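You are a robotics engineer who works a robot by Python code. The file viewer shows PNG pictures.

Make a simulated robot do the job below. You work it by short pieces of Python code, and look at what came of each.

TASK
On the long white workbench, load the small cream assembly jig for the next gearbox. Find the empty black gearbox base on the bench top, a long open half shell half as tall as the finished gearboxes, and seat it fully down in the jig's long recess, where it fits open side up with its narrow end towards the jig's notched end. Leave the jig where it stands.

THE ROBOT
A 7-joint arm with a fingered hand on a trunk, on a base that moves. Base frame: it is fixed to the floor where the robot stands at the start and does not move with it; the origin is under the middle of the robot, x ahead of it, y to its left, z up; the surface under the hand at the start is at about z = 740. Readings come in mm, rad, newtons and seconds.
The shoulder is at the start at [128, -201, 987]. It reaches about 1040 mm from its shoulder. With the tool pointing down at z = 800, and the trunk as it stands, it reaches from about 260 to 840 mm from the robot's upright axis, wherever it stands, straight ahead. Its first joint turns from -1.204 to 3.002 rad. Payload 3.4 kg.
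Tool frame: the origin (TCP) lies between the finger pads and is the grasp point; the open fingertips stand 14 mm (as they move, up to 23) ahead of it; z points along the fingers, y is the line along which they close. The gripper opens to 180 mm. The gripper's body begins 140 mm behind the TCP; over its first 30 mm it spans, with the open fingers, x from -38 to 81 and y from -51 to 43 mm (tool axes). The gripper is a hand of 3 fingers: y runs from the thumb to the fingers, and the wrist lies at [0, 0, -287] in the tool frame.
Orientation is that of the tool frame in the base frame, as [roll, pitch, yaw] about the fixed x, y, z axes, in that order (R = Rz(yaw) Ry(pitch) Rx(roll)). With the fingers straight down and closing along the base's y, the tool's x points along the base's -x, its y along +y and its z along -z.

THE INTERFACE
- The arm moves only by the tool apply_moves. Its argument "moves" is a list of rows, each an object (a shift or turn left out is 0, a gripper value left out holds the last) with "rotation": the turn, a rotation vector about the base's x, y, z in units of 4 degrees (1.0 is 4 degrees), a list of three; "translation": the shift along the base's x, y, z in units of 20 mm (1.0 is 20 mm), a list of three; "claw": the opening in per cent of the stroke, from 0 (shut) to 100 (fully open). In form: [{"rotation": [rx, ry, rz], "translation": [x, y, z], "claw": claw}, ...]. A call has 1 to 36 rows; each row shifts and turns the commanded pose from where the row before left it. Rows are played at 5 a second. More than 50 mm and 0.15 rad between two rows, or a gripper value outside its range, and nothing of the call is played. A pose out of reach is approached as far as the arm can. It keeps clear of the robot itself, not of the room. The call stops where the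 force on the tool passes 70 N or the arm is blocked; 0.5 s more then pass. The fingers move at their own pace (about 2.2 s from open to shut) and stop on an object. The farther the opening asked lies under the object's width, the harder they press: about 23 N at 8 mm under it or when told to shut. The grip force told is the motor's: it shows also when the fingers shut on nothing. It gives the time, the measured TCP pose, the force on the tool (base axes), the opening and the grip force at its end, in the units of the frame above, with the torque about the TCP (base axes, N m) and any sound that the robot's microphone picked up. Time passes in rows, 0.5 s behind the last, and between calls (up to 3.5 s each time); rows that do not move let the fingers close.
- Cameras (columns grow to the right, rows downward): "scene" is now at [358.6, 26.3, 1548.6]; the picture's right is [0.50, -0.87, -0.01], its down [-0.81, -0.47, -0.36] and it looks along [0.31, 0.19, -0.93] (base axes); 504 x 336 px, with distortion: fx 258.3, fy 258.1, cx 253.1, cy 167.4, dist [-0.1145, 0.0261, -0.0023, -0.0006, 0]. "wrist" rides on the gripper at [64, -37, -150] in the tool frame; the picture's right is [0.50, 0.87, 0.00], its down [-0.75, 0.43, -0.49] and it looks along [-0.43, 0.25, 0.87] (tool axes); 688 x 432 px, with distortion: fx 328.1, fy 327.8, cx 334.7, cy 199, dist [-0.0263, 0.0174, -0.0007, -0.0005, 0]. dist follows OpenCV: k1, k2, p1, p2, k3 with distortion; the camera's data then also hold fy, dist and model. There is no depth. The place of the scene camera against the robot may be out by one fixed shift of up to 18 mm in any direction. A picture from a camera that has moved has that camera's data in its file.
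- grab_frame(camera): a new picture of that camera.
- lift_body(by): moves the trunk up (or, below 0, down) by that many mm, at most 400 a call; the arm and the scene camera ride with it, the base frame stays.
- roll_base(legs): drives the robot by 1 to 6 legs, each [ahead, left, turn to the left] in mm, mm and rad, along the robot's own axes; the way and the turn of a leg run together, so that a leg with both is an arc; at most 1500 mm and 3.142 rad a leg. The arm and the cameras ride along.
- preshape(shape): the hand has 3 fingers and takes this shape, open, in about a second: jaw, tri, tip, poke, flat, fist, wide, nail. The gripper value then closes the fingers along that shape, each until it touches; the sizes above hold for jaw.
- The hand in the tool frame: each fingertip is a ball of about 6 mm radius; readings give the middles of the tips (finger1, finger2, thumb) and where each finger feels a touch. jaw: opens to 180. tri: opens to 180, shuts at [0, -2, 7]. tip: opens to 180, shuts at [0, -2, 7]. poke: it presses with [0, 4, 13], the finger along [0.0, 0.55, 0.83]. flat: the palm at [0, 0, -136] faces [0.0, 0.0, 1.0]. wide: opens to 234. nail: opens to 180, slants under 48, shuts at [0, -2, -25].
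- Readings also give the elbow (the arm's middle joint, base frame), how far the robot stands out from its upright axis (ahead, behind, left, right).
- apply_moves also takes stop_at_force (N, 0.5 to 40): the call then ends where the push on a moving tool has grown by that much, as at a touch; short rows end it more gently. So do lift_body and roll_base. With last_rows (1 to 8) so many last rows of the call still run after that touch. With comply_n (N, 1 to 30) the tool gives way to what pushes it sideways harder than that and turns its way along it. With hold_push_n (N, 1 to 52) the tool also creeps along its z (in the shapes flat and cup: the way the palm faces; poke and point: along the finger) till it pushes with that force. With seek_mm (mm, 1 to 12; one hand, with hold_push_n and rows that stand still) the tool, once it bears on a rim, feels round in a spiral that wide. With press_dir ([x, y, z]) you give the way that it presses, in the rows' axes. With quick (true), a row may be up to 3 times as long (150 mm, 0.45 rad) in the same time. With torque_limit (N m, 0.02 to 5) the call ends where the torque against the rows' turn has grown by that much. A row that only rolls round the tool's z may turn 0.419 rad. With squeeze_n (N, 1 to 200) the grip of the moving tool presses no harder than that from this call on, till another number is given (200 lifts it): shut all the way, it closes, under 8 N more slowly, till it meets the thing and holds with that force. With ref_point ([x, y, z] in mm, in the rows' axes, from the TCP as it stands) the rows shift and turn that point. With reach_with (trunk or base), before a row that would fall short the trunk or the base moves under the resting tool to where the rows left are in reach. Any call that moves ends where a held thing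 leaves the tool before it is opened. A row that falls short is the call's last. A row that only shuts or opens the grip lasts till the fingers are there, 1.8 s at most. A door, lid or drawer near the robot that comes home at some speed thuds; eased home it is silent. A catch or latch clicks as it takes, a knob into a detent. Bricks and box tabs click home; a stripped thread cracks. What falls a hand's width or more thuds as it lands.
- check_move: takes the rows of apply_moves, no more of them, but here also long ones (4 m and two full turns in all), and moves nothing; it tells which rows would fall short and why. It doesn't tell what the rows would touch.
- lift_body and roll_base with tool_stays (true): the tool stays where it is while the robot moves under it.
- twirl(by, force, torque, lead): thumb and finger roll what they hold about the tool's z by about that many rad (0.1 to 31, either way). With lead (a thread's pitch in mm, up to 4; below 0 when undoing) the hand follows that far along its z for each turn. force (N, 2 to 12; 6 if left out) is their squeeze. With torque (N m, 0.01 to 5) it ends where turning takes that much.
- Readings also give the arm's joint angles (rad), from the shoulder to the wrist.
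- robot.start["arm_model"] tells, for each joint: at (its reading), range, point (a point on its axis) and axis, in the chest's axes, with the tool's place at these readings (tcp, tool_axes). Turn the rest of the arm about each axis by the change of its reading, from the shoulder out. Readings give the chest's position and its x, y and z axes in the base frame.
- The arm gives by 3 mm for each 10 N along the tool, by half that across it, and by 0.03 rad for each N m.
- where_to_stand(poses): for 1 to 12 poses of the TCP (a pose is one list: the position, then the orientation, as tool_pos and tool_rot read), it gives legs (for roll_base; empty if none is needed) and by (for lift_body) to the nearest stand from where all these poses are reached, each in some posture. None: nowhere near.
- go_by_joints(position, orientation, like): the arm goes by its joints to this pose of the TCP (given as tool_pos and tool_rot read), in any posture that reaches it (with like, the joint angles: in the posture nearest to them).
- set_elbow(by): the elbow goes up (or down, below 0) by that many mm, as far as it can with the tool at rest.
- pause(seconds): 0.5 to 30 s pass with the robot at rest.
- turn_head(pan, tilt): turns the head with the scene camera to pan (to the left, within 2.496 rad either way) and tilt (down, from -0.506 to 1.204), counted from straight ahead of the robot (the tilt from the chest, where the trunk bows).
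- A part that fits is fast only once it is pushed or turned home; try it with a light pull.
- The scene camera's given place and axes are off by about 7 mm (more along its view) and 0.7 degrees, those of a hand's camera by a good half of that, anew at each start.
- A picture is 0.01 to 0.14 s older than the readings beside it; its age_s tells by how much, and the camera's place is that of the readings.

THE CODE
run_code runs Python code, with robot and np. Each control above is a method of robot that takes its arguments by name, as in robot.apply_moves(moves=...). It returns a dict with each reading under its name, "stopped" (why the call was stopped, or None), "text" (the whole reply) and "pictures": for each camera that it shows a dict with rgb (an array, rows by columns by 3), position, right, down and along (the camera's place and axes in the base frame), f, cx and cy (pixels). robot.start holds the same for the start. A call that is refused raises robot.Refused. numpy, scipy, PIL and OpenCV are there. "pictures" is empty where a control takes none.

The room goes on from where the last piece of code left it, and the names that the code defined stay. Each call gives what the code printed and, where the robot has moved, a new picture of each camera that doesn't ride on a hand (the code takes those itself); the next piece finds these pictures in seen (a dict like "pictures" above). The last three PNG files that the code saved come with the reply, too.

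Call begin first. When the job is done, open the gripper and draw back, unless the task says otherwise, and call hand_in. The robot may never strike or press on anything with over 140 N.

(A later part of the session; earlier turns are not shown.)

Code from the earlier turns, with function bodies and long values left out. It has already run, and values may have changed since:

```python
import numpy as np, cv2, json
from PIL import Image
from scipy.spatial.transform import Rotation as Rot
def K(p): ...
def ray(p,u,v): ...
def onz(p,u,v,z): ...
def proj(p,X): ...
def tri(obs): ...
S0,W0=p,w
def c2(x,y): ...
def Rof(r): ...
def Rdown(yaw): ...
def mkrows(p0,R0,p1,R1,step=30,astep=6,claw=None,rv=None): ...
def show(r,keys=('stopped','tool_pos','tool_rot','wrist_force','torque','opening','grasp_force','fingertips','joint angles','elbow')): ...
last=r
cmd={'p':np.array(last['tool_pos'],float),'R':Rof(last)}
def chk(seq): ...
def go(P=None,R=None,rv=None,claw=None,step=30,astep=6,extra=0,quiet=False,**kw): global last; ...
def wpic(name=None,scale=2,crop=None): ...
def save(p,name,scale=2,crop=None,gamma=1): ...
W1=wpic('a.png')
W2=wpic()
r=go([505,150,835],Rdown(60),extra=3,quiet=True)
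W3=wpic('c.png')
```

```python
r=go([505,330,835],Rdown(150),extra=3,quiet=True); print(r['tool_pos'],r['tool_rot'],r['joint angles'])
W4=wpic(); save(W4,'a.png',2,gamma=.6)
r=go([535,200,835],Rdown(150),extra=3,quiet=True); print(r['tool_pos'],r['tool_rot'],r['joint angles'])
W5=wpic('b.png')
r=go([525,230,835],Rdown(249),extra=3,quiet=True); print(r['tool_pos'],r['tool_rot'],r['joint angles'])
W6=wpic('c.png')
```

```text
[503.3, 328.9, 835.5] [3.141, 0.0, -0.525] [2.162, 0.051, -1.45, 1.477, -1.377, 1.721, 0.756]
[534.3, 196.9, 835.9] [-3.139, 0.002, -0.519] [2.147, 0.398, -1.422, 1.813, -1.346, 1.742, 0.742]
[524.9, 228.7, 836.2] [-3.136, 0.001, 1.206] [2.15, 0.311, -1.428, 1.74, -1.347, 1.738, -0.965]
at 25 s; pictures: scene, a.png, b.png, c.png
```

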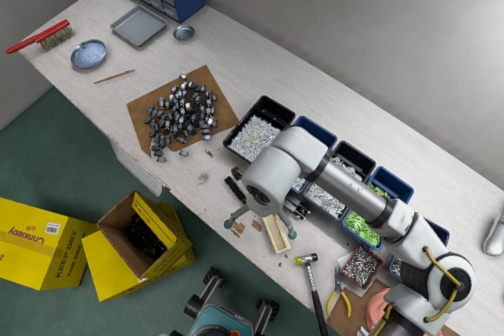

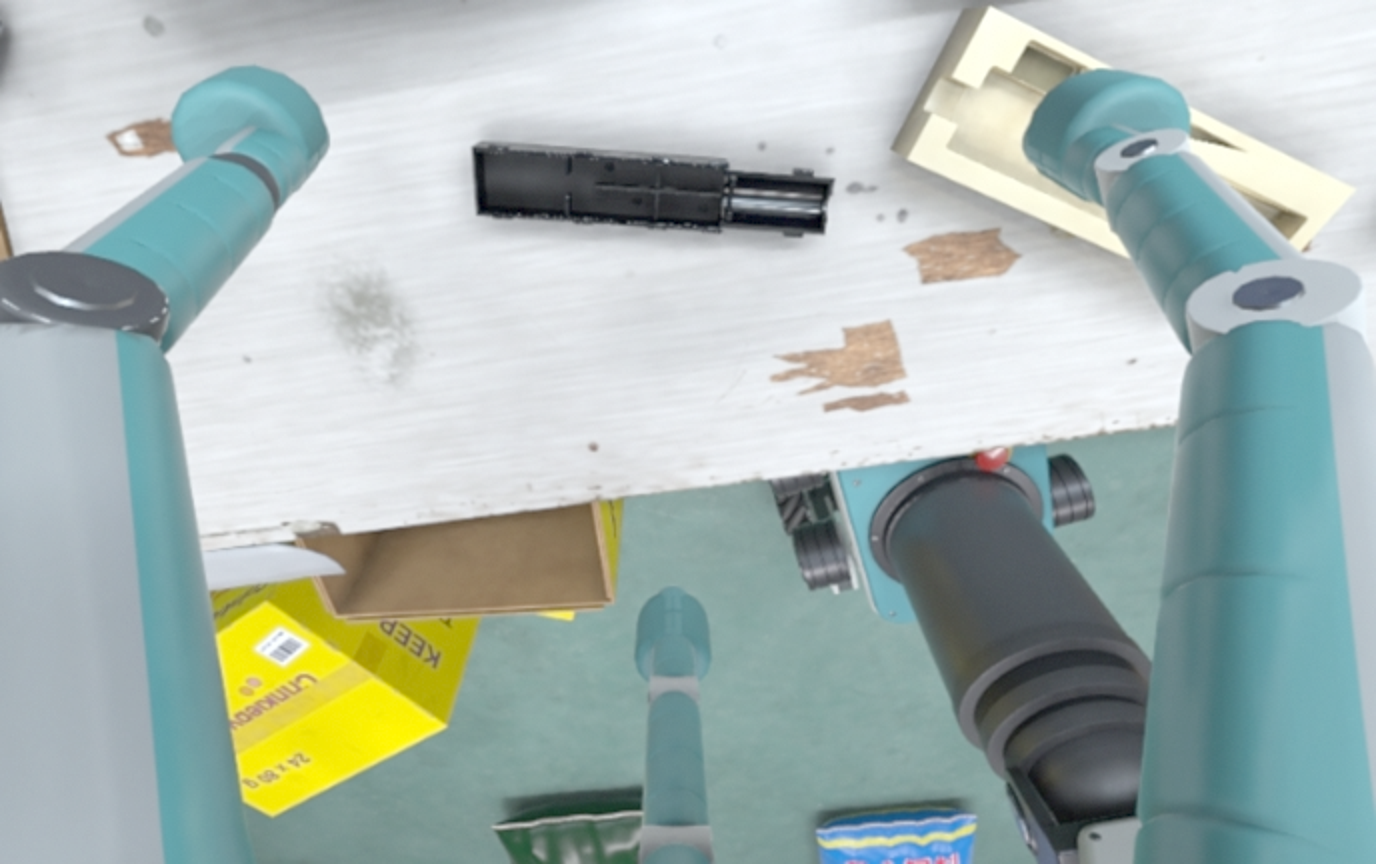

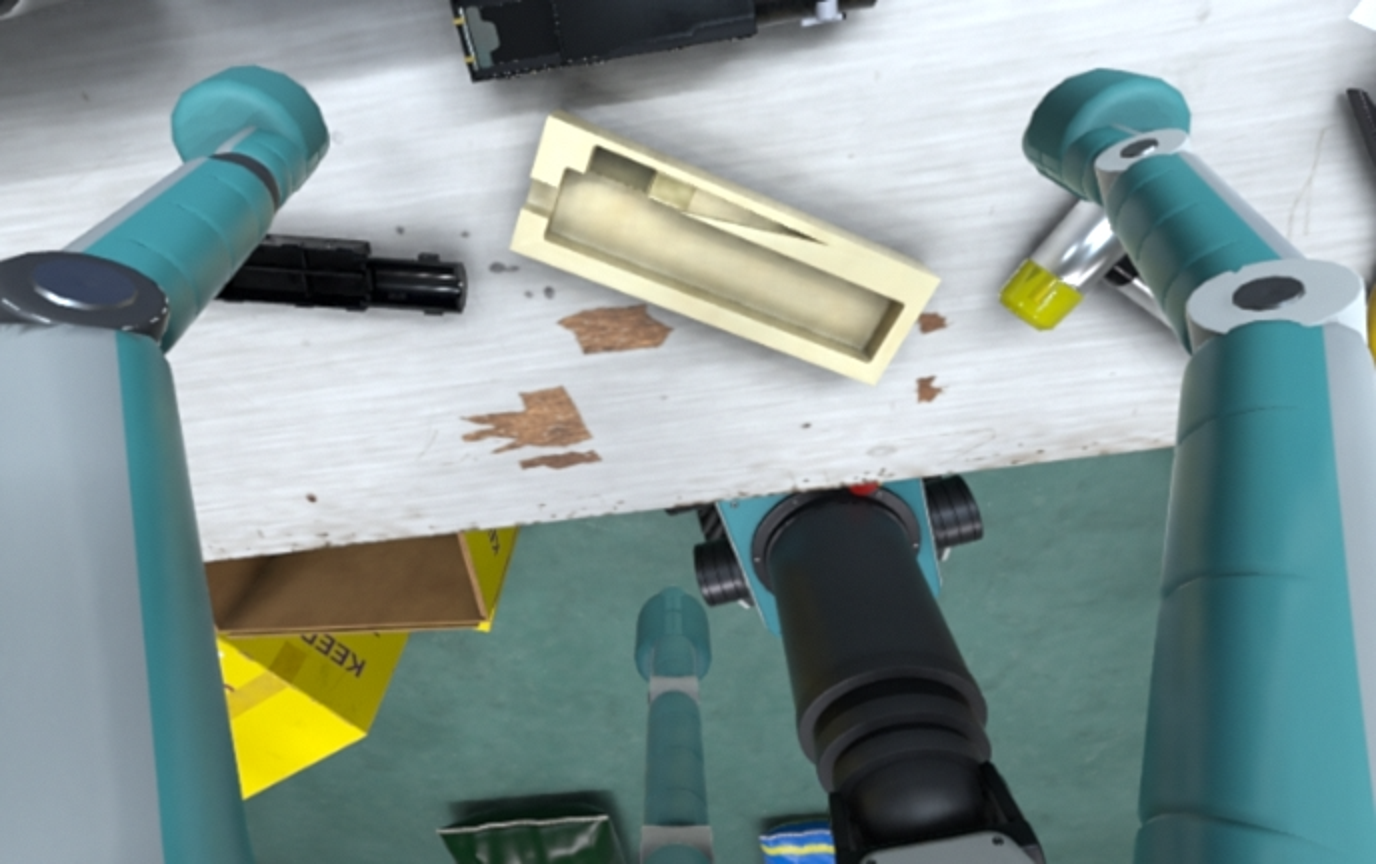

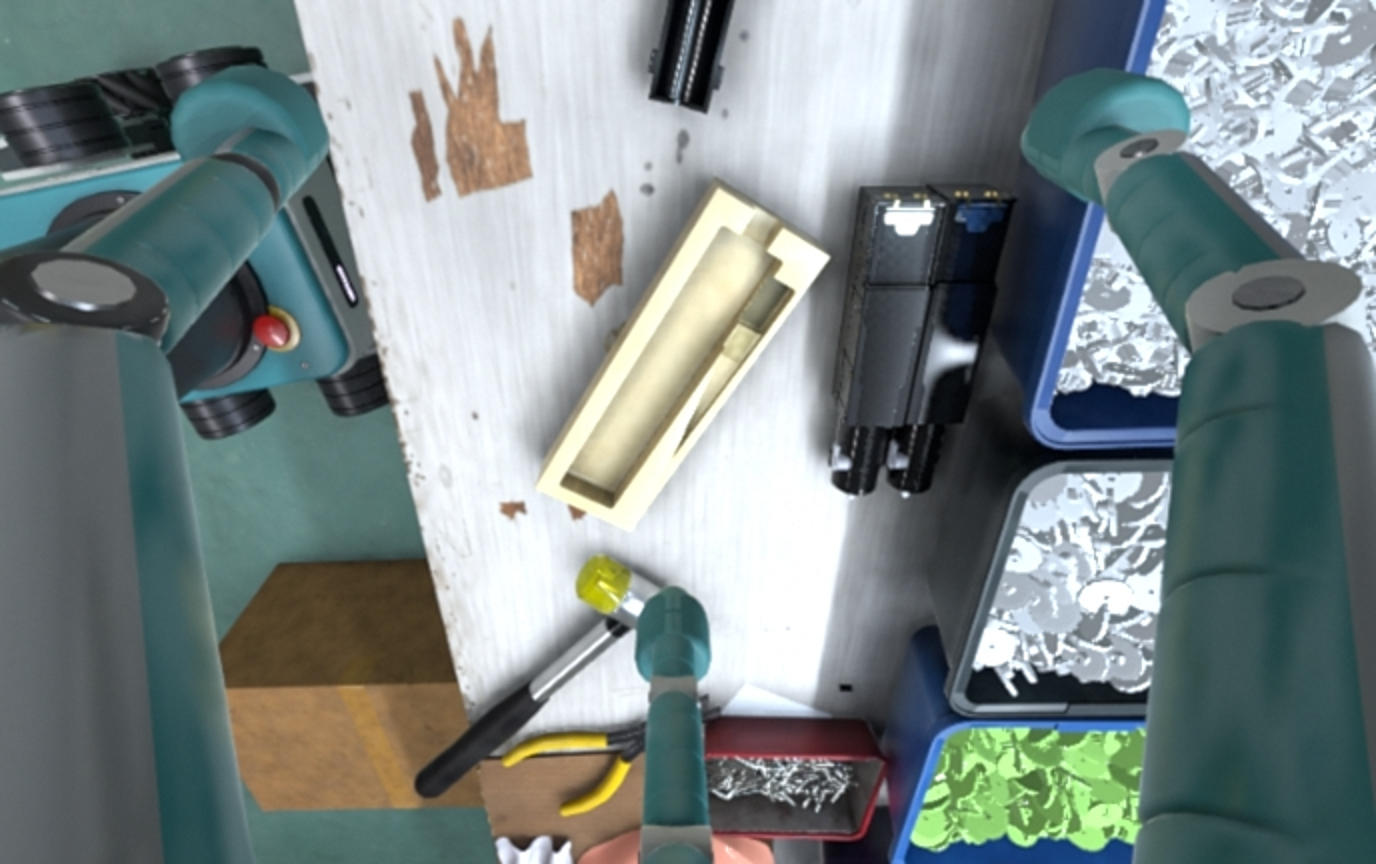

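```python
save(W3,'a.png',5,crop=(230,40,390,260))
save(W5,'b.png',5,crop=(245,45,485,205))
save(W6,'c.png',5,crop=(250,80,430,280))
```

```text
at 25 s; pictures: a.png, b.png, c.png
```

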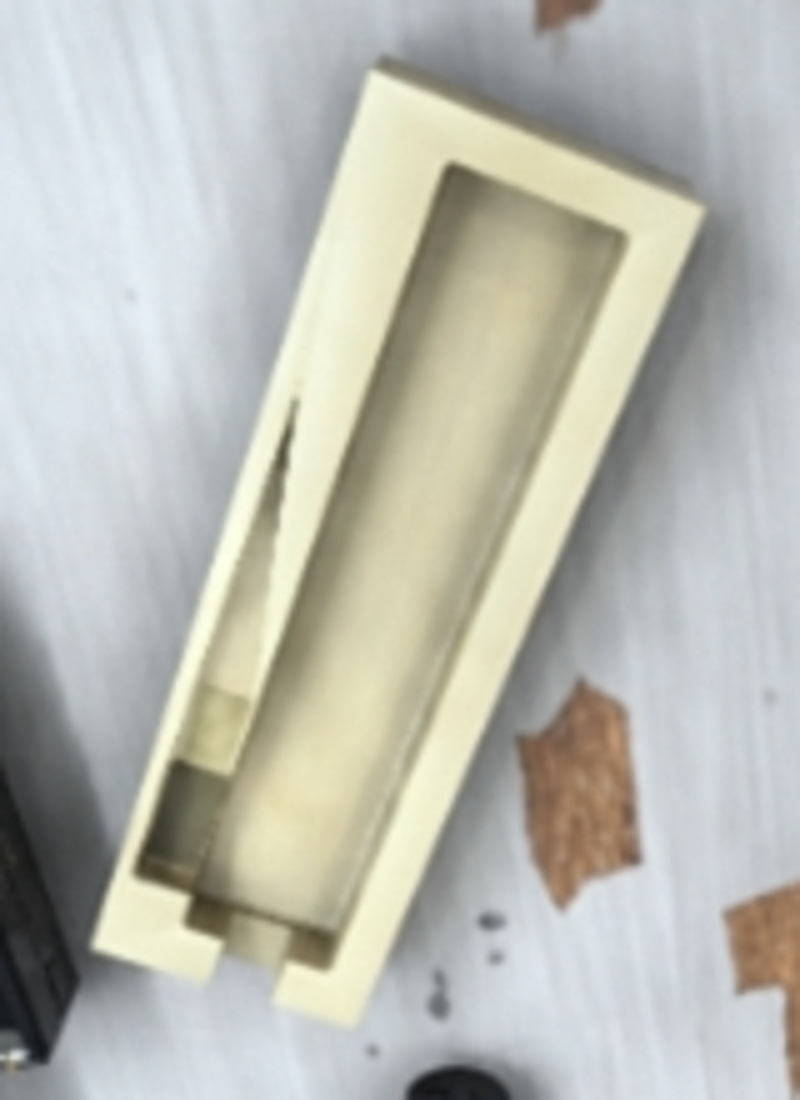

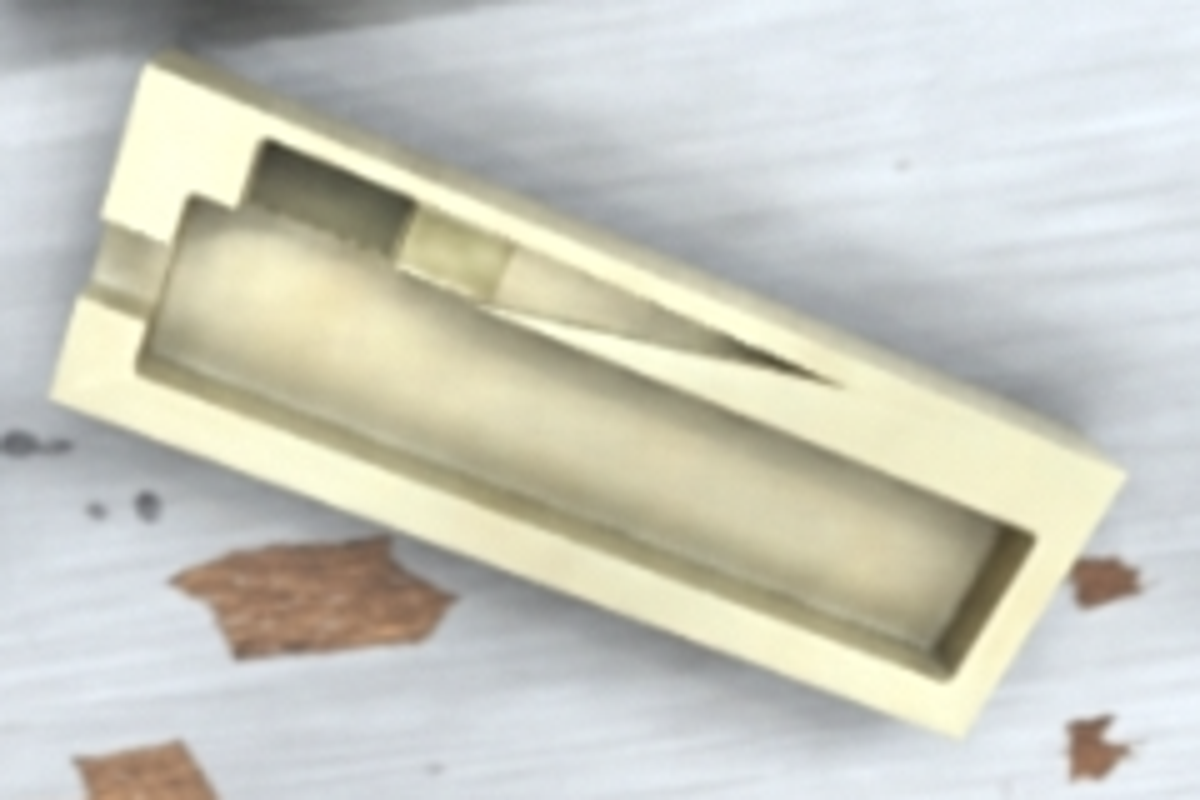

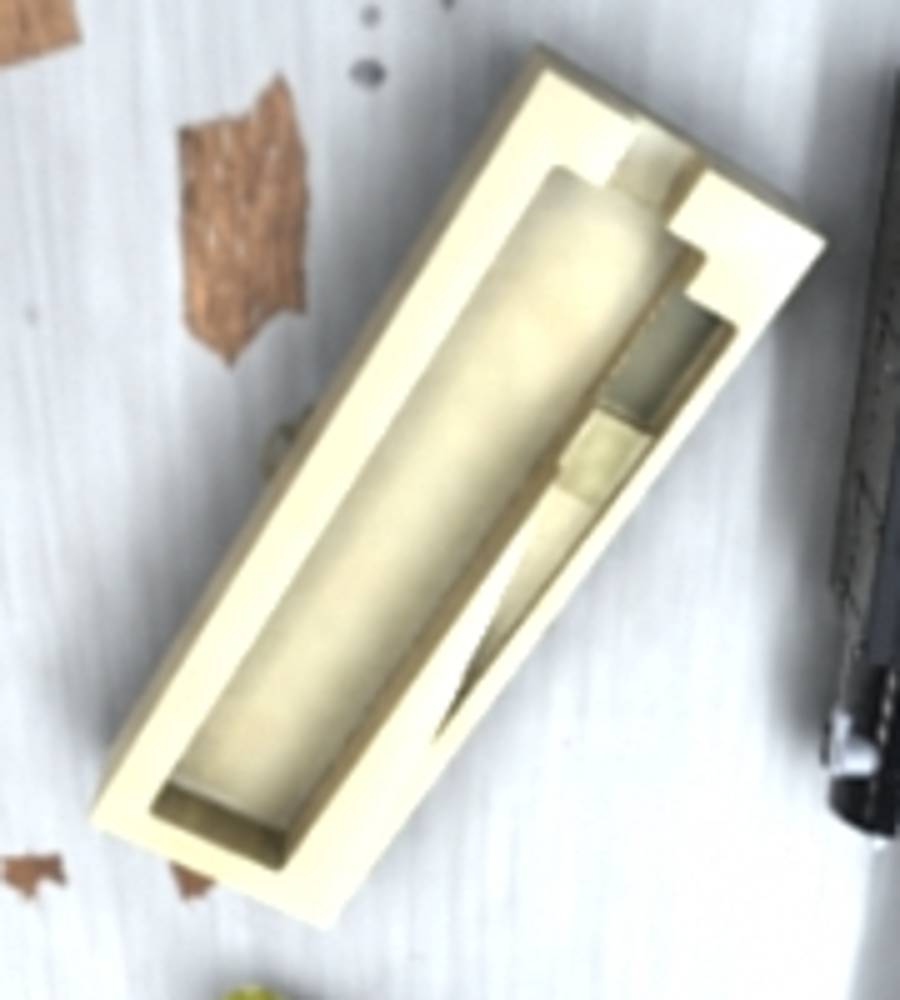

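```python
save(W4,'a.png',6,crop=(225,55,445,135),gamma=.5)
save(W1,'b.png',7,crop=(270,130,380,280),gamma=.5)
save(W5,'c.png',7,crop=(100,95,290,175),gamma=.5)
```

```text
at 25 s; pictures: a.png, b.png, c.png
```

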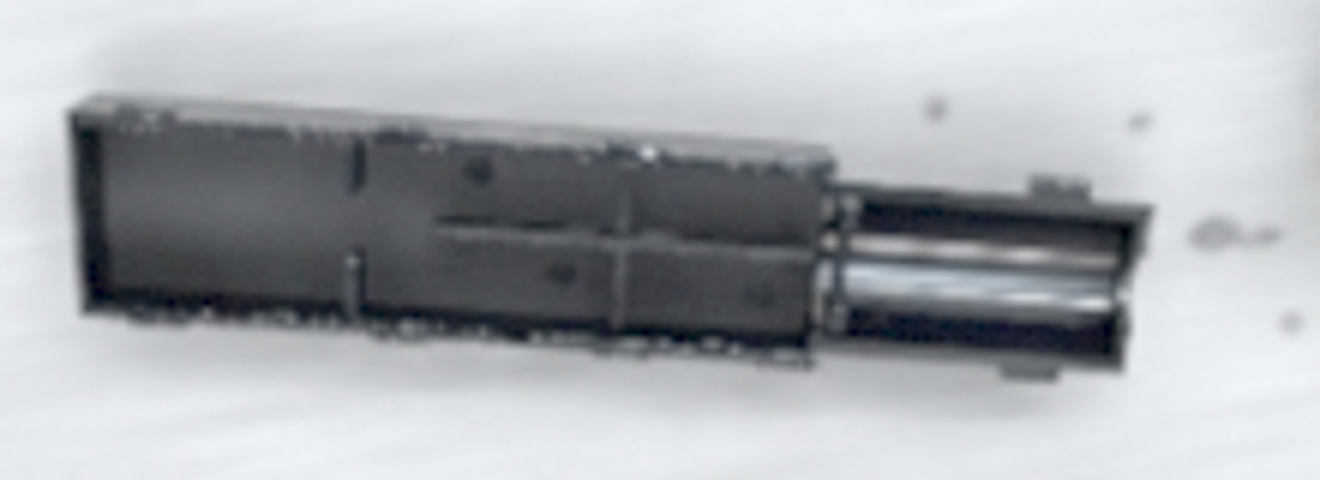

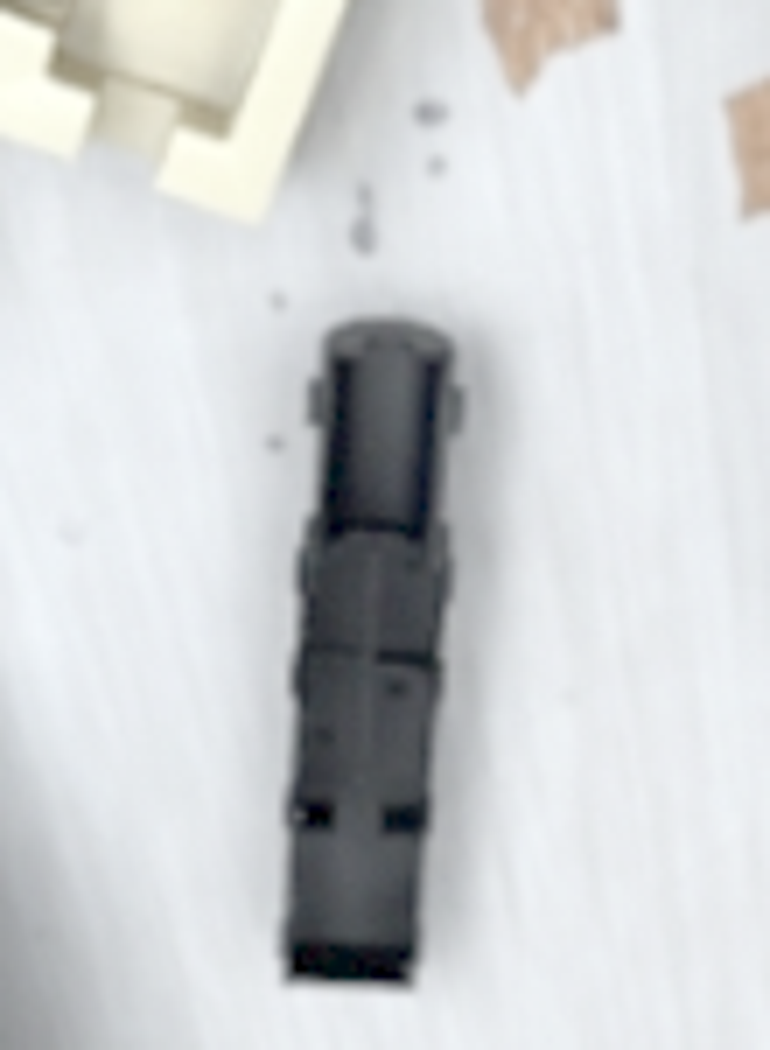

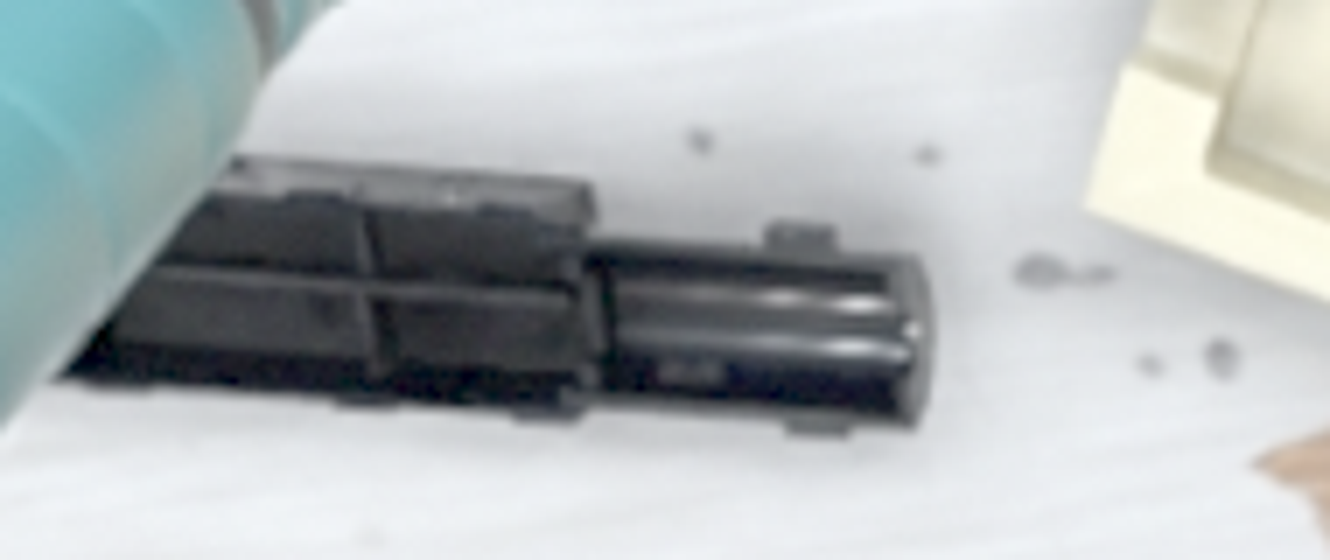

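```python
from scipy.optimize import least_squares
def cp(x0,y0,s): return lambda x,y:(x0+(x+.5)/s-.5,y0+(y+.5)/s-.5)
f3=cp(230,40,5);f5=cp(245,45,5);f6=cp(250,80,5);f1=cp(270,130,7);f4=cp(225,55,6);f5b=cp(100,95,7);f2=cp(240,90,5);h=cp(0,0,2)
V={1:W1,2:W2,3:W3,4:W4,5:W5,6:W6}
OBS={
'JA':{3:f3(91,947),5:f5(147,63),6:f6(828,243),1:h(520,291),2:h(432,92)},
'JB':{3:f3(355,1029),5:f5(50,398),6:f6(545,66),1:f1(261,227),2:h(575,148)},
'JC':{3:f3(371,69),5:f5(1127,476),6:f6(328,929)},
'JD':{3:f3(707,209),5:f5(962,741),6:f6(90,822)},
'RA':{3:f3(185,924),5:f5(188,193),6:f6(707,255),1:f1(47,73)},
'RB':{3:f3(331,972),5:f5(135,371),6:f6(555,164),1:f1(229,140)},
'RC':{3:f3(449,160),5:f5(1036,535),6:f6(284,871)},
'RD':{3:f3(629,234),5:f5(948,684),6:f6(149,812)},
'RDf':{5:f5(935,648),6:f6(175,780)},
'RBf':{3:f3(337,932),5:f5(150,355)},
'M1':{3:f3(490,920),5:f5b(1221,357),6:f6(367,72),1:f1(430,112),2:h(648,112),4:h(902,214)},
'M2':{3:f3(496,957),5:f5(96,510),6:f6(371,15),1:f1(436,165),4:f4(1291,322),2:h(651,137)},
'M3':{1:f1(278,300),4:f4(1140,122),5:f5b(927,154),2:f2(268,48),3:f3(372,1050),6:h(743,36)},
'M4':{1:f1(275,442),4:f4(935,107),5:f5b(700,140),2:f2(268,208)},
'M5':{3:f3(770,697),5:f5(435,769),6:f6(30,313)},
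'M6':{3:h(817,208),5:h(806,425),6:h(474,415),1:h(806,50),4:h(1132,361)},
'M7':{1:h(838,485),2:h(889,412),3:h(847,631),4:h(593,447),5:h(311,497)},
'BW1':{2:f2(288,773),4:f4(68,110),1:f1(284,985)},
'BW2':{2:f2(412,778),4:f4(82,312),1:f1(414,989)},
'BN1':{4:f4(1155,207),2:f2(311,82),1:f1(326,355),6:h(707,113),5:f5b(903,257)},
'BN2':{4:f4(1124,372),2:f2(446,88),1:f1(453,360),6:h(649,98),5:f5b(912,430)},
'E1':{4:f4(1060,184),2:f2(302,145),1:f1(316,402),5:f5b(800,235)},
'E2':{4:f4(1030,372),2:f2(450,155),1:f1(457,408),5:f5b(818,428)},
}
def corr(p,m,e=np.zeros(6)):
    A=np.stack([p['right'],p['down'],p['along']],1);u,_,vt=np.linalg.svd(A);A=u@vt
    q=dict(p);q['position']=np.array(p['position'])+A@m[:3]+e[:3]
    A=Rot.from_rotvec(e[3:],degrees=True).as_matrix()@A@Rot.from_rotvec(m[3:],degrees=True).as_matrix()
    q['right'],q['down'],q['along']=A.T;return q
def bundle():
    names=list(OBS);vs=list(V)
    X0=np.array([tri([(V[k],*uv) for k,uv in OBS[n].items()])[0] for n in names])
    def res(x):
        m=x[:6];E=x[6:6+6*len(vs)].reshape(-1,6);X=x[6+6*len(vs):].reshape(-1,3)
        C={k:corr(V[k],m,E[i]) for i,k in enumerate(vs)}
        out=[m[:3]/3,m[3:]/.4,(E[:,:3]/.4).ravel(),(E[:,3:]/.12).ravel()]
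        for n,Xi in zip(names,X):
            for k,uv in OBS[n].items(): out.append((proj(C[k],Xi)[0]-uv)/.4)
        return np.concatenate(out)
    s=least_squares(res,np.r_[np.zeros(6+6*len(vs)),X0.ravel()],loss='soft_l1')
    x=s.x;print('mount',x[:6].round(2),'rms',np.sqrt(np.mean(s.fun**2)));print(x[6:6+6*len(vs)].reshape(-1,6).round(2))
    return x[:6],dict(zip(names,x[6+6*len(vs):].reshape(-1,3)))
M,P=bundle()
for n in P: print(n,P[n].round(1))
d=lambda a,b:np.linalg.norm(P[a]-P[b]).round(1)
print('recess',d('RA','RC'),d('RB','RD'),d('RA','RB'),d('RC','RD'),'base',d('BW1','BN1'),d('BW2','BN2'),d('BW1','BW2'),d('BN1','BN2'),d('E1','E2'))
```

```text
mount [-0.76  4.02  1.37 -0.27 -0.13  0.31] rms 6.496873576109413
[[-0.13  0.18 -0.01  0.07  0.06 -0.02]
 [ 0.12 -0.17  0.01 -0.04 -0.04 -0.03]
 [ 0.16 -0.08 -0.1  -0.06 -0.04  0.09]
 [-0.18  0.09  0.1   0.04  0.05 -0.06]
 [-0.06 -0.13  0.13 -0.04  0.04  0.12]
 [ 0.08  0.12 -0.13  0.03 -0.02 -0.1 ]]
JA [578.7 237.5 764.5]
JB [535.6 254.7 764.2]
JC [525.1 103.2 764.4]
JD [482.1 120.3 764.4]
RA [562.8 233.1 763.9]
RB [539.3 242.4 764.3]
RC [515.7 114.3 763.4]
RD [492.  123.6 763.9]
RDf [494.6 124.3 755.9]
RBf [538.9 242.  753.9]
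M1 [512.6 246.3 743.9]
M2 [511.7 254.3 744.2]
M3 [535.5 275.7 744.1]
M4 [537.  299.5 744.3]
M5 [465.3 201.9 743.8]
M6 [451.5 139.9 744. ]
M7 [411.2 366.5 744.9]
BW1 [539.3 396.5 758.3]
BW2 [517.3 398.3 757.8]
BN1 [528.3 276.1 758.4]
BN2 [509.5 277.6 758.5]
E1 [530.1 286.5 755.5]
E2 [509.  288.1 755.9]
recess 127.8 127.9 25.3 25.5 base 120.9 121.0 22.0 18.8 21.2
at 25 s; pictures: none, as the robot has not moved
```

```python
for n in OBS:
    for k,uv in OBS[n].items():
        e=proj(corr(V[k],M),P[n])[0]-uv
        if np.linalg.norm(e)>1.3: print(n,k,e.round(1))
for c in (40,30,22,16):
    r=go(claw=c,extra=4,quiet=True); print(c,r['opening'],r['fingertips'])
    if c==30: wpic('a.png')
wpic('b.png');
```

```text
M3 6 [-8.5 37.8]
BN1 2 [-0.8 -1.5]
40 71.7 [[36.3, 21.2, 7.3], [-35.5, 21.5, 6.6], [0.4, -42.3, 7.5]]
30 54.4 [[28.2, 17.3, 6.5], [-28.9, 17.2, 6.9], [-0.9, -34.3, 6.9]]
22 40.2 [[23.5, 12.9, 7.3], [-22.9, 13.4, 5.8], [-0.2, -26.2, 6.9]]
16 29.3 [[18.4, 10.2, 7.5], [-18.0, 11.5, 6.7], [0.2, -21.2, 6.7]]
at 33 s; pictures: scene, a.png, b.png
```

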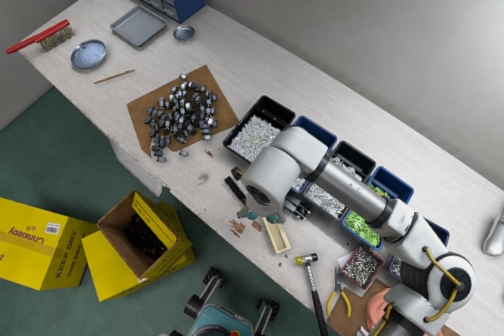

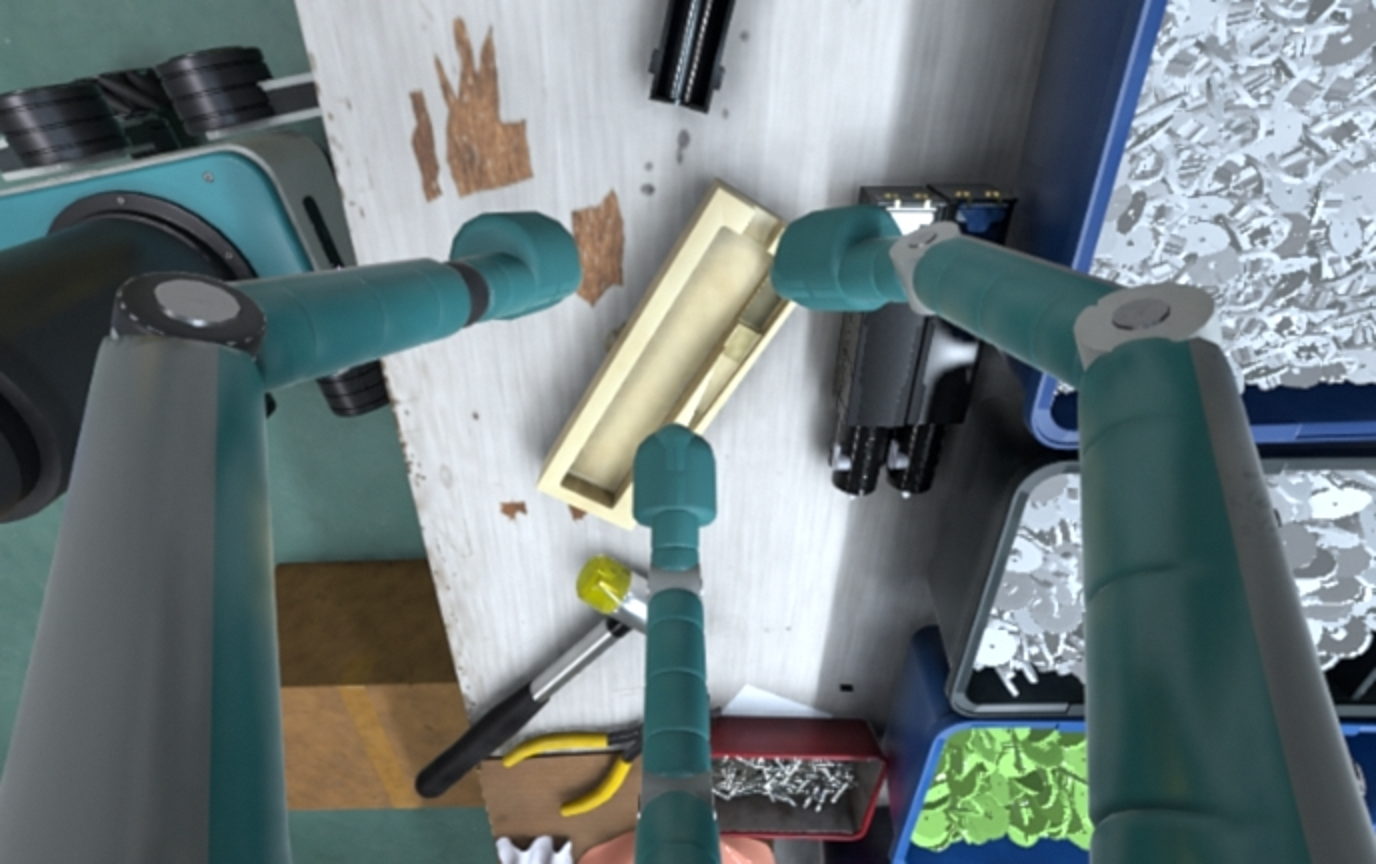

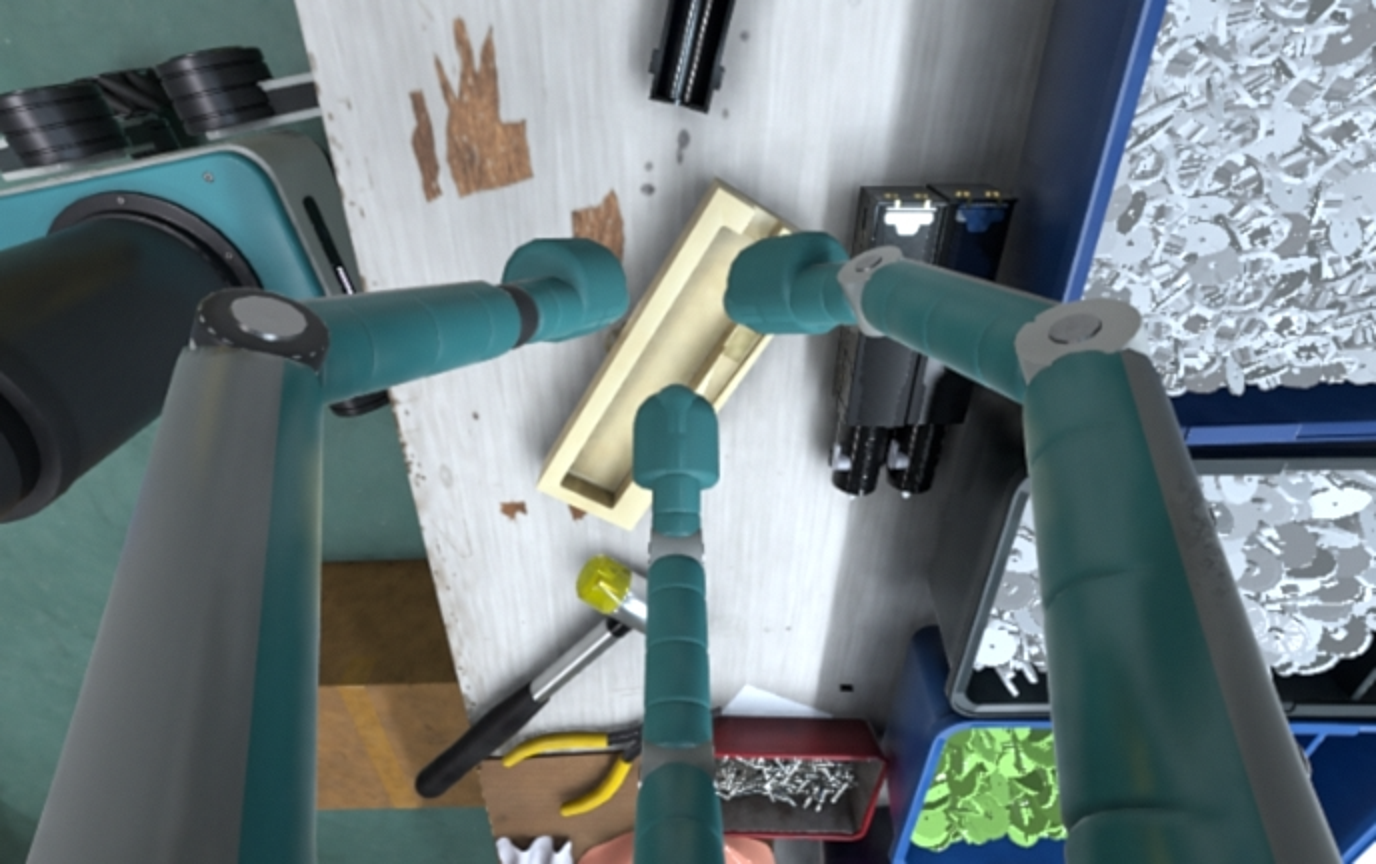

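```python
OBS['M3'].pop(6); OBS['M4'][6]=h(743,36)
M,P=bundle()
for n in P: print(n,P[n].round(1))
def overlay(p,name,scale,crop,pts=(),lines=(),circ=(),gamma=1,m=True):
    q=corr(p,M) if m else p
    a=(255*(p['rgb']/255.)**gamma).astype(np.uint8)
    im=Image.fromarray(a).crop(crop);im=np.array(im.resize((im.width*scale,im.height*scale),Image.BICUBIC))
    T=lambda X:tuple(int(round(t)) for t in (proj(q,X)[0]-crop[:2]+.5)*scale-.5)
    for X in pts: cv2.circle(im,T(X),3,(255,0,0),-1)
    for L in lines:
        for a,b in zip(L[:-1],L[1:]): cv2.line(im,T(a),T(b),(255,0,0),1,cv2.LINE_AA)
    for X,rad in circ: cv2.circle(im,T(X),int(rad*q['f']/((X-q['position'])@q['along'])*scale),(255,255,0),1,cv2.LINE_AA)
    Image.fromarray(im).save(name)
def tips(r): return Rof(r).apply(np.array(r['fingertips']))+r['tool_pos']
Wt=wpic()
overlay(Wt,'a.png',5,(230,90,450,280),circ=[(t,6) for t in tips(last)],pts=tips(last))
S=robot.grab_frame(camera='scene')['pictures']['scene']
overlay(S,'b.png',10,(220,170,310,250),circ=[(t,6) for t in tips(last)],m=False)
```

```text
mount [-0.74  4.14  1.39 -0.23 -0.13  0.34] rms 0.6001932726307367
[[-0.11  0.19 -0.01  0.07  0.06 -0.02]
 [ 0.15 -0.15 -0.03 -0.05 -0.04 -0.03]
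 [ 0.16 -0.11 -0.08 -0.07 -0.04  0.09]
 [-0.2   0.06  0.04  0.05  0.05 -0.07]
 [-0.07 -0.13  0.04 -0.04  0.05  0.13]
 [ 0.07  0.15  0.03  0.03 -0.04 -0.11]]
JA [578.7 237.4 764.3]
JB [535.7 254.7 764. ]
JC [525.  103.1 764.2]
JD [482.1 120.2 764.2]
RA [562.8 233.1 763.7]
RB [539.3 242.4 764.1]
RC [515.7 114.2 763.3]
RD [491.9 123.5 763.8]
RDf [494.6 124.2 755.6]
RBf [538.9 241.9 753.7]
M1 [512.6 246.2 743.7]
M2 [511.8 254.3 744. ]
M3 [535.4 275.4 744.1]
M4 [537.  299.3 744.3]
M5 [465.2 201.9 743.6]
M6 [451.4 139.8 743.8]
M7 [411.2 366.5 744.5]
BW1 [539.3 396.5 758.1]
BW2 [517.4 398.3 757.5]
BN1 [528.3 276.1 758.4]
BN2 [509.5 277.6 758.3]
E1 [530.2 286.4 755.4]
E2 [509.  288.  755.7]
at 33 s; pictures: a.png, b.png
```

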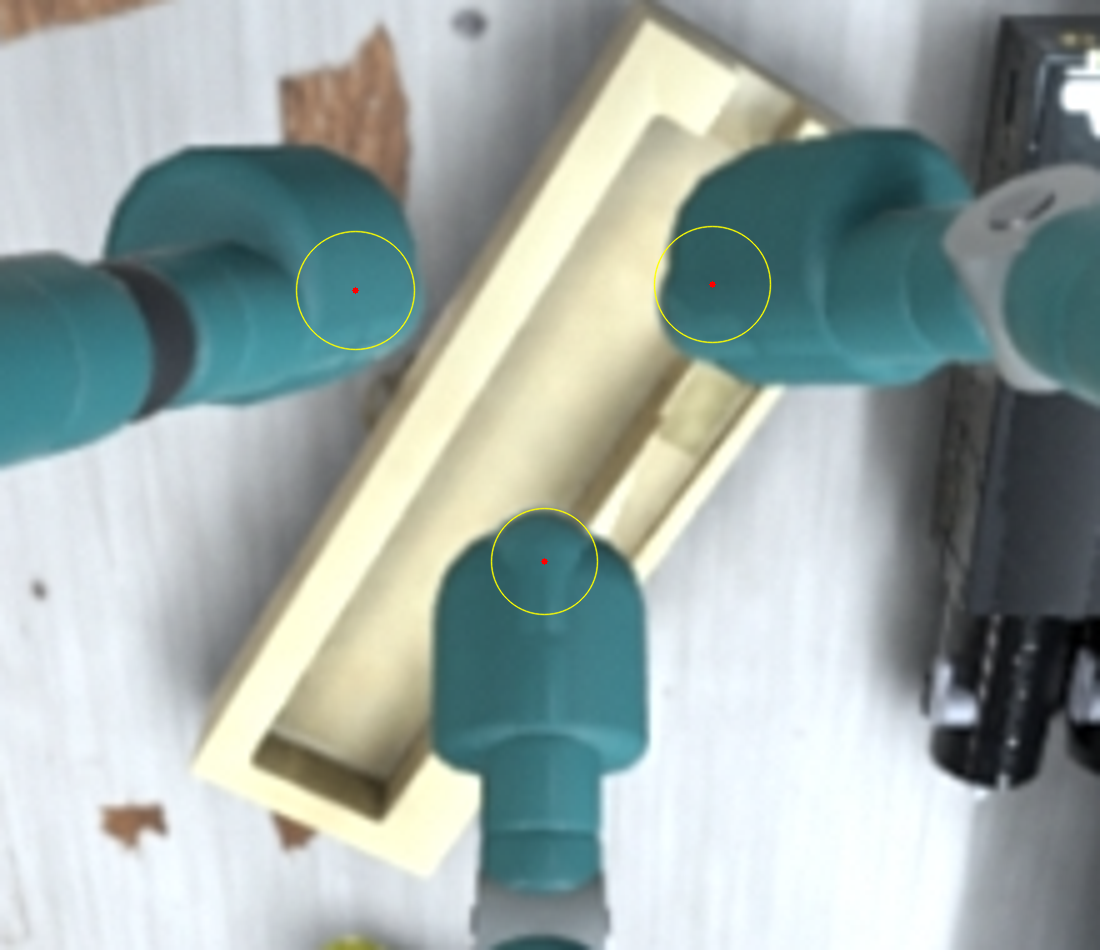

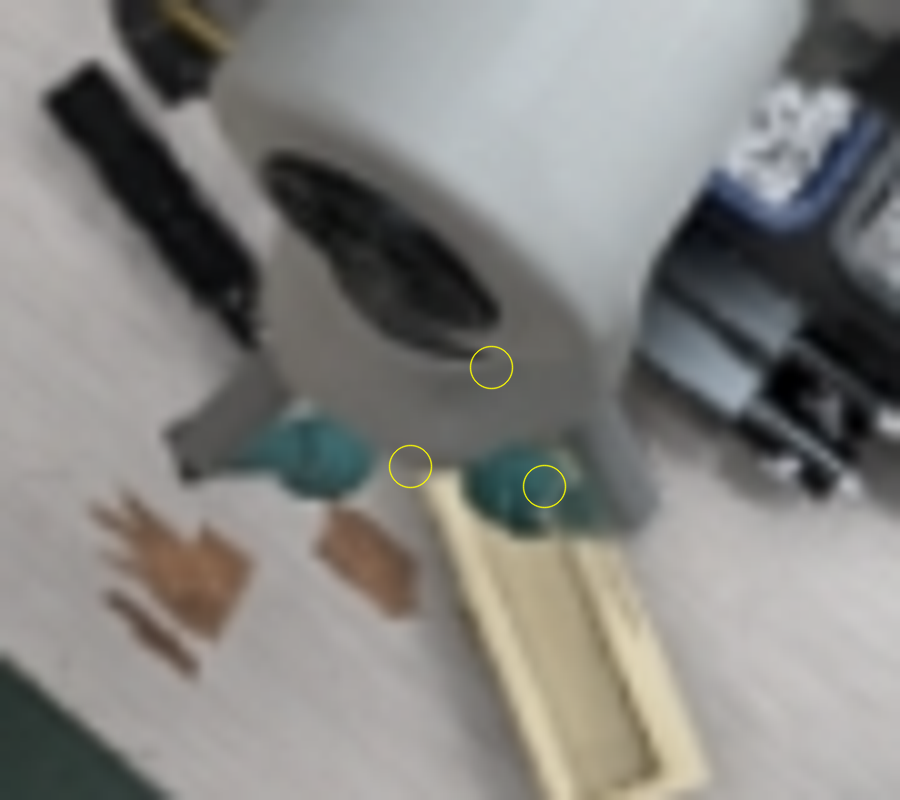

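```python
for n,(x,y) in dict(blackrim=(345,470),blackrim2=(490,700),bluerim=(315,440)).items(): print(n,onz(corr(W2,M),*h(x,y),797).round())
bw=(P['BW1']+P['BW2'])/2; bn=(P['BN1']+P['BN2'])/2
ub=(bn-bw)[:2];ub/=np.linalg.norm(ub); yawb=np.degrees(np.arctan2(-ub[1],-ub[0])); print(yawb)
rw=(P['RC']+P['RD'])/2; rn=(P['RA']+P['RB'])/2
uj=(rn-rw)[:2];uj/=np.linalg.norm(uj); yawj=np.degrees(np.arctan2(-uj[1],-uj[0]))%360; print(yawj,(rw+rn)/2)
Rg=Rdown(yawb); ty=Rg.apply([0,1,0])
G=np.r_[bw[:2]+52*ub,0]+6*ty; print(G)
def settle(Pt,Rt,n=3,tol=.4,atol=.15,**kw):
    # closed loop on measured pose
    global last
    for i in range(n):
        e=np.array(Pt)-last['tool_pos']; er=np.degrees((Rt*Rof(last).inv()).as_rotvec())
        if np.linalg.norm(e)<tol and np.linalg.norm(er)<atol: break
        last=robot.apply_moves(moves=[{'translation':list(e/20),'rotation':list(er/4)}]+[{'translation':[0,0,0]}]*2,**kw)
        if last['stopped']: print('STOP',last['stopped']);break
    cmd['p']=np.array(last['tool_pos'],float);cmd['R']=Rof(last)
    print('err',(np.array(Pt)-last['tool_pos']).round(1),np.degrees((Rt*Rof(last).inv()).as_rotvec()).round(2))
r=go([G[0],G[1],835],rv=[0,0,yawb-249],claw=32,extra=2,quiet=True)
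r=go([G[0],G[1],795],Rg,extra=2,quiet=True)
settle([G[0],G[1],795],Rg)
print(last['text'])
W7=wpic()
box=[P['BW1'],P['BW2'],P['BN2'],P['BN1'],P['BW1']]
tp=tips(last)
overlay(W7,'a.png',3,(150,40,550,400),lines=[box],circ=[(t-[0,0,33],6) for t in tp],gamma=.6)
```

```text
blackrim [622. 358. 797.]
blackrim2 [589. 488. 797.]
bluerim [629. 345. 797.]
85.5308878179426
248.32118793968064 [527.43756807 178.30254092 763.70783757]
[518.32193732 346.05669662   0.        ]
err [ 0.7 -0.4 -0.3] [ 0.26 -0.29  0.47]
clock: 43.0
tool_pos: [517.6, 346.5, 795.3]
tool_rot: [3.137, -0.005, -1.657]
wrist_force: [0.6, 0.3, -0.3]
mean force: [-0.39, 0.1, -0.45]
torque: [0.03, -0.01, 0.0]
opening: 57.6
grasp_force: 0.1
shape: jaw
fingertips: [[30.5, 18.5, 6.8], [-29.7, 18.2, 7.3], [0.2, -35.1, 6.2]]
joint angles: [2.279, 0.026, -1.719, 1.426, -1.223, 1.491, 1.794]
elbow: [596.5, -2.2, 1104.3]
joints allow a turn about the tool's z of: [1.745, -4.712]
trunk travel left (down, up): [-96.0, 446.0]
robot x, y, heading: [67.2, -1.6, 0.35]
stands out: [650.0, 282.0, 265.0, 265.0]
chest position: [180.3, 37.8, 990.3]
chest axes: [[0.8714, 0.3165, -0.3749], [-0.3409, 0.9401, 0.0013], [0.3528, 0.1267, 0.9271]]
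head pan, tilt: [0.497, 1.201]
at 43 s; pictures: scene, a.png
```

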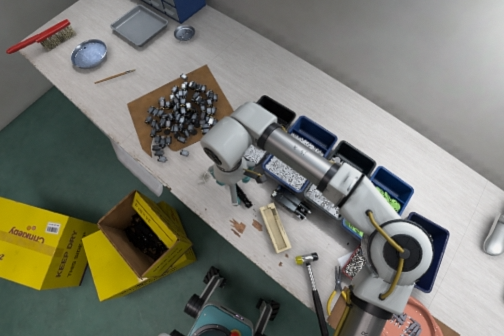

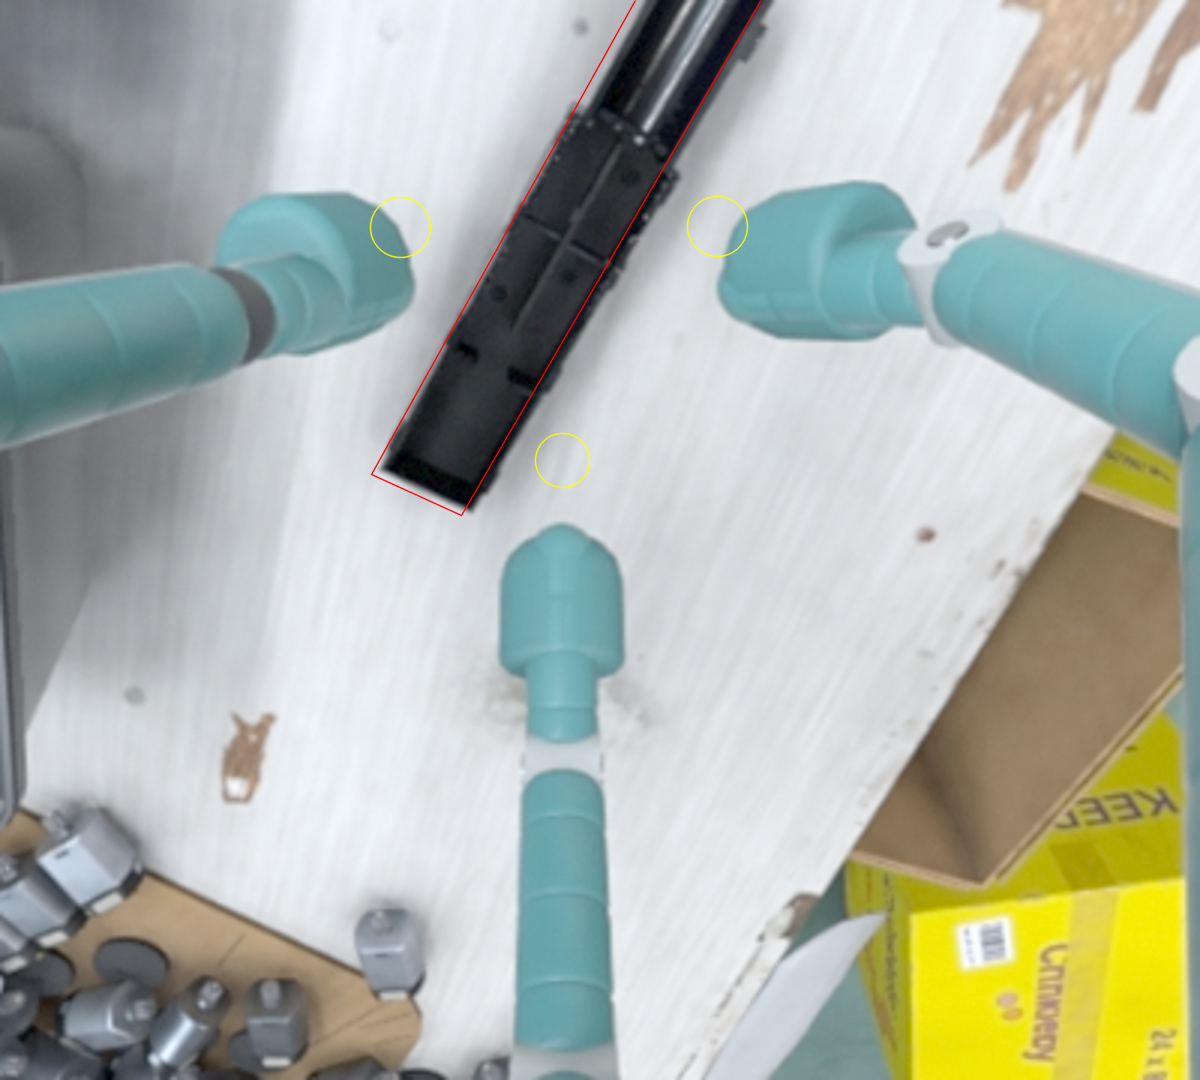

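```python
r=go([517.2,346.3,772],extra=2,quiet=True,step=10,stop_at_force=4); print(r['stopped'],r['tool_pos'],r['tool_rot'])
wpic('a.png')
r=go([517.2,346.3,753],step=1.5,stop_at_force=2.5)
wpic('b.png');
```

```text
None [516.9, 345.4, 771.6] [3.137, -0.005, -1.657]
RESYNC
clock: 48.1
tool_pos: [516.9, 346.9, 755.2]
tool_rot: [3.137, -0.004, -1.657]
wrist_force: [-0.7, 0.0, 0.8]
torque: [0.01, -0.01, 0.02]
opening: 57.1
grasp_force: 0.1
shape: jaw
fingertips: [[30.5, 18.5, 6.8], [-29.7, 18.2, 7.3], [0.2, -35.1, 6.2]]
joint angles: [2.227, 0.024, -1.756, 1.449, -1.271, 1.438, 1.812]
elbow: [602.2, 4.0, 1084.7]
joints allow a turn about the tool's z of: [1.222, -4.712]
trunk travel left (down, up): [-97.0, 445.0]
robot x, y, heading: [67.2, -1.6, 0.35]
stands out: [650.0, 282.0, 265.0, 266.0]
chest position: [180.3, 37.6, 990.2]
chest axes: [[0.8713, 0.3166, -0.375], [-0.341, 0.9401, 0.0015], [0.353, 0.1266, 0.927]]
head pan, tilt: [0.497, 1.201]
stopped in row 13: the force on the tool changed by as much as was asked; the commanded pose now lies on the row's line, as far along as the tool got
at 48 s; pictures: scene, a.png, b.png
```

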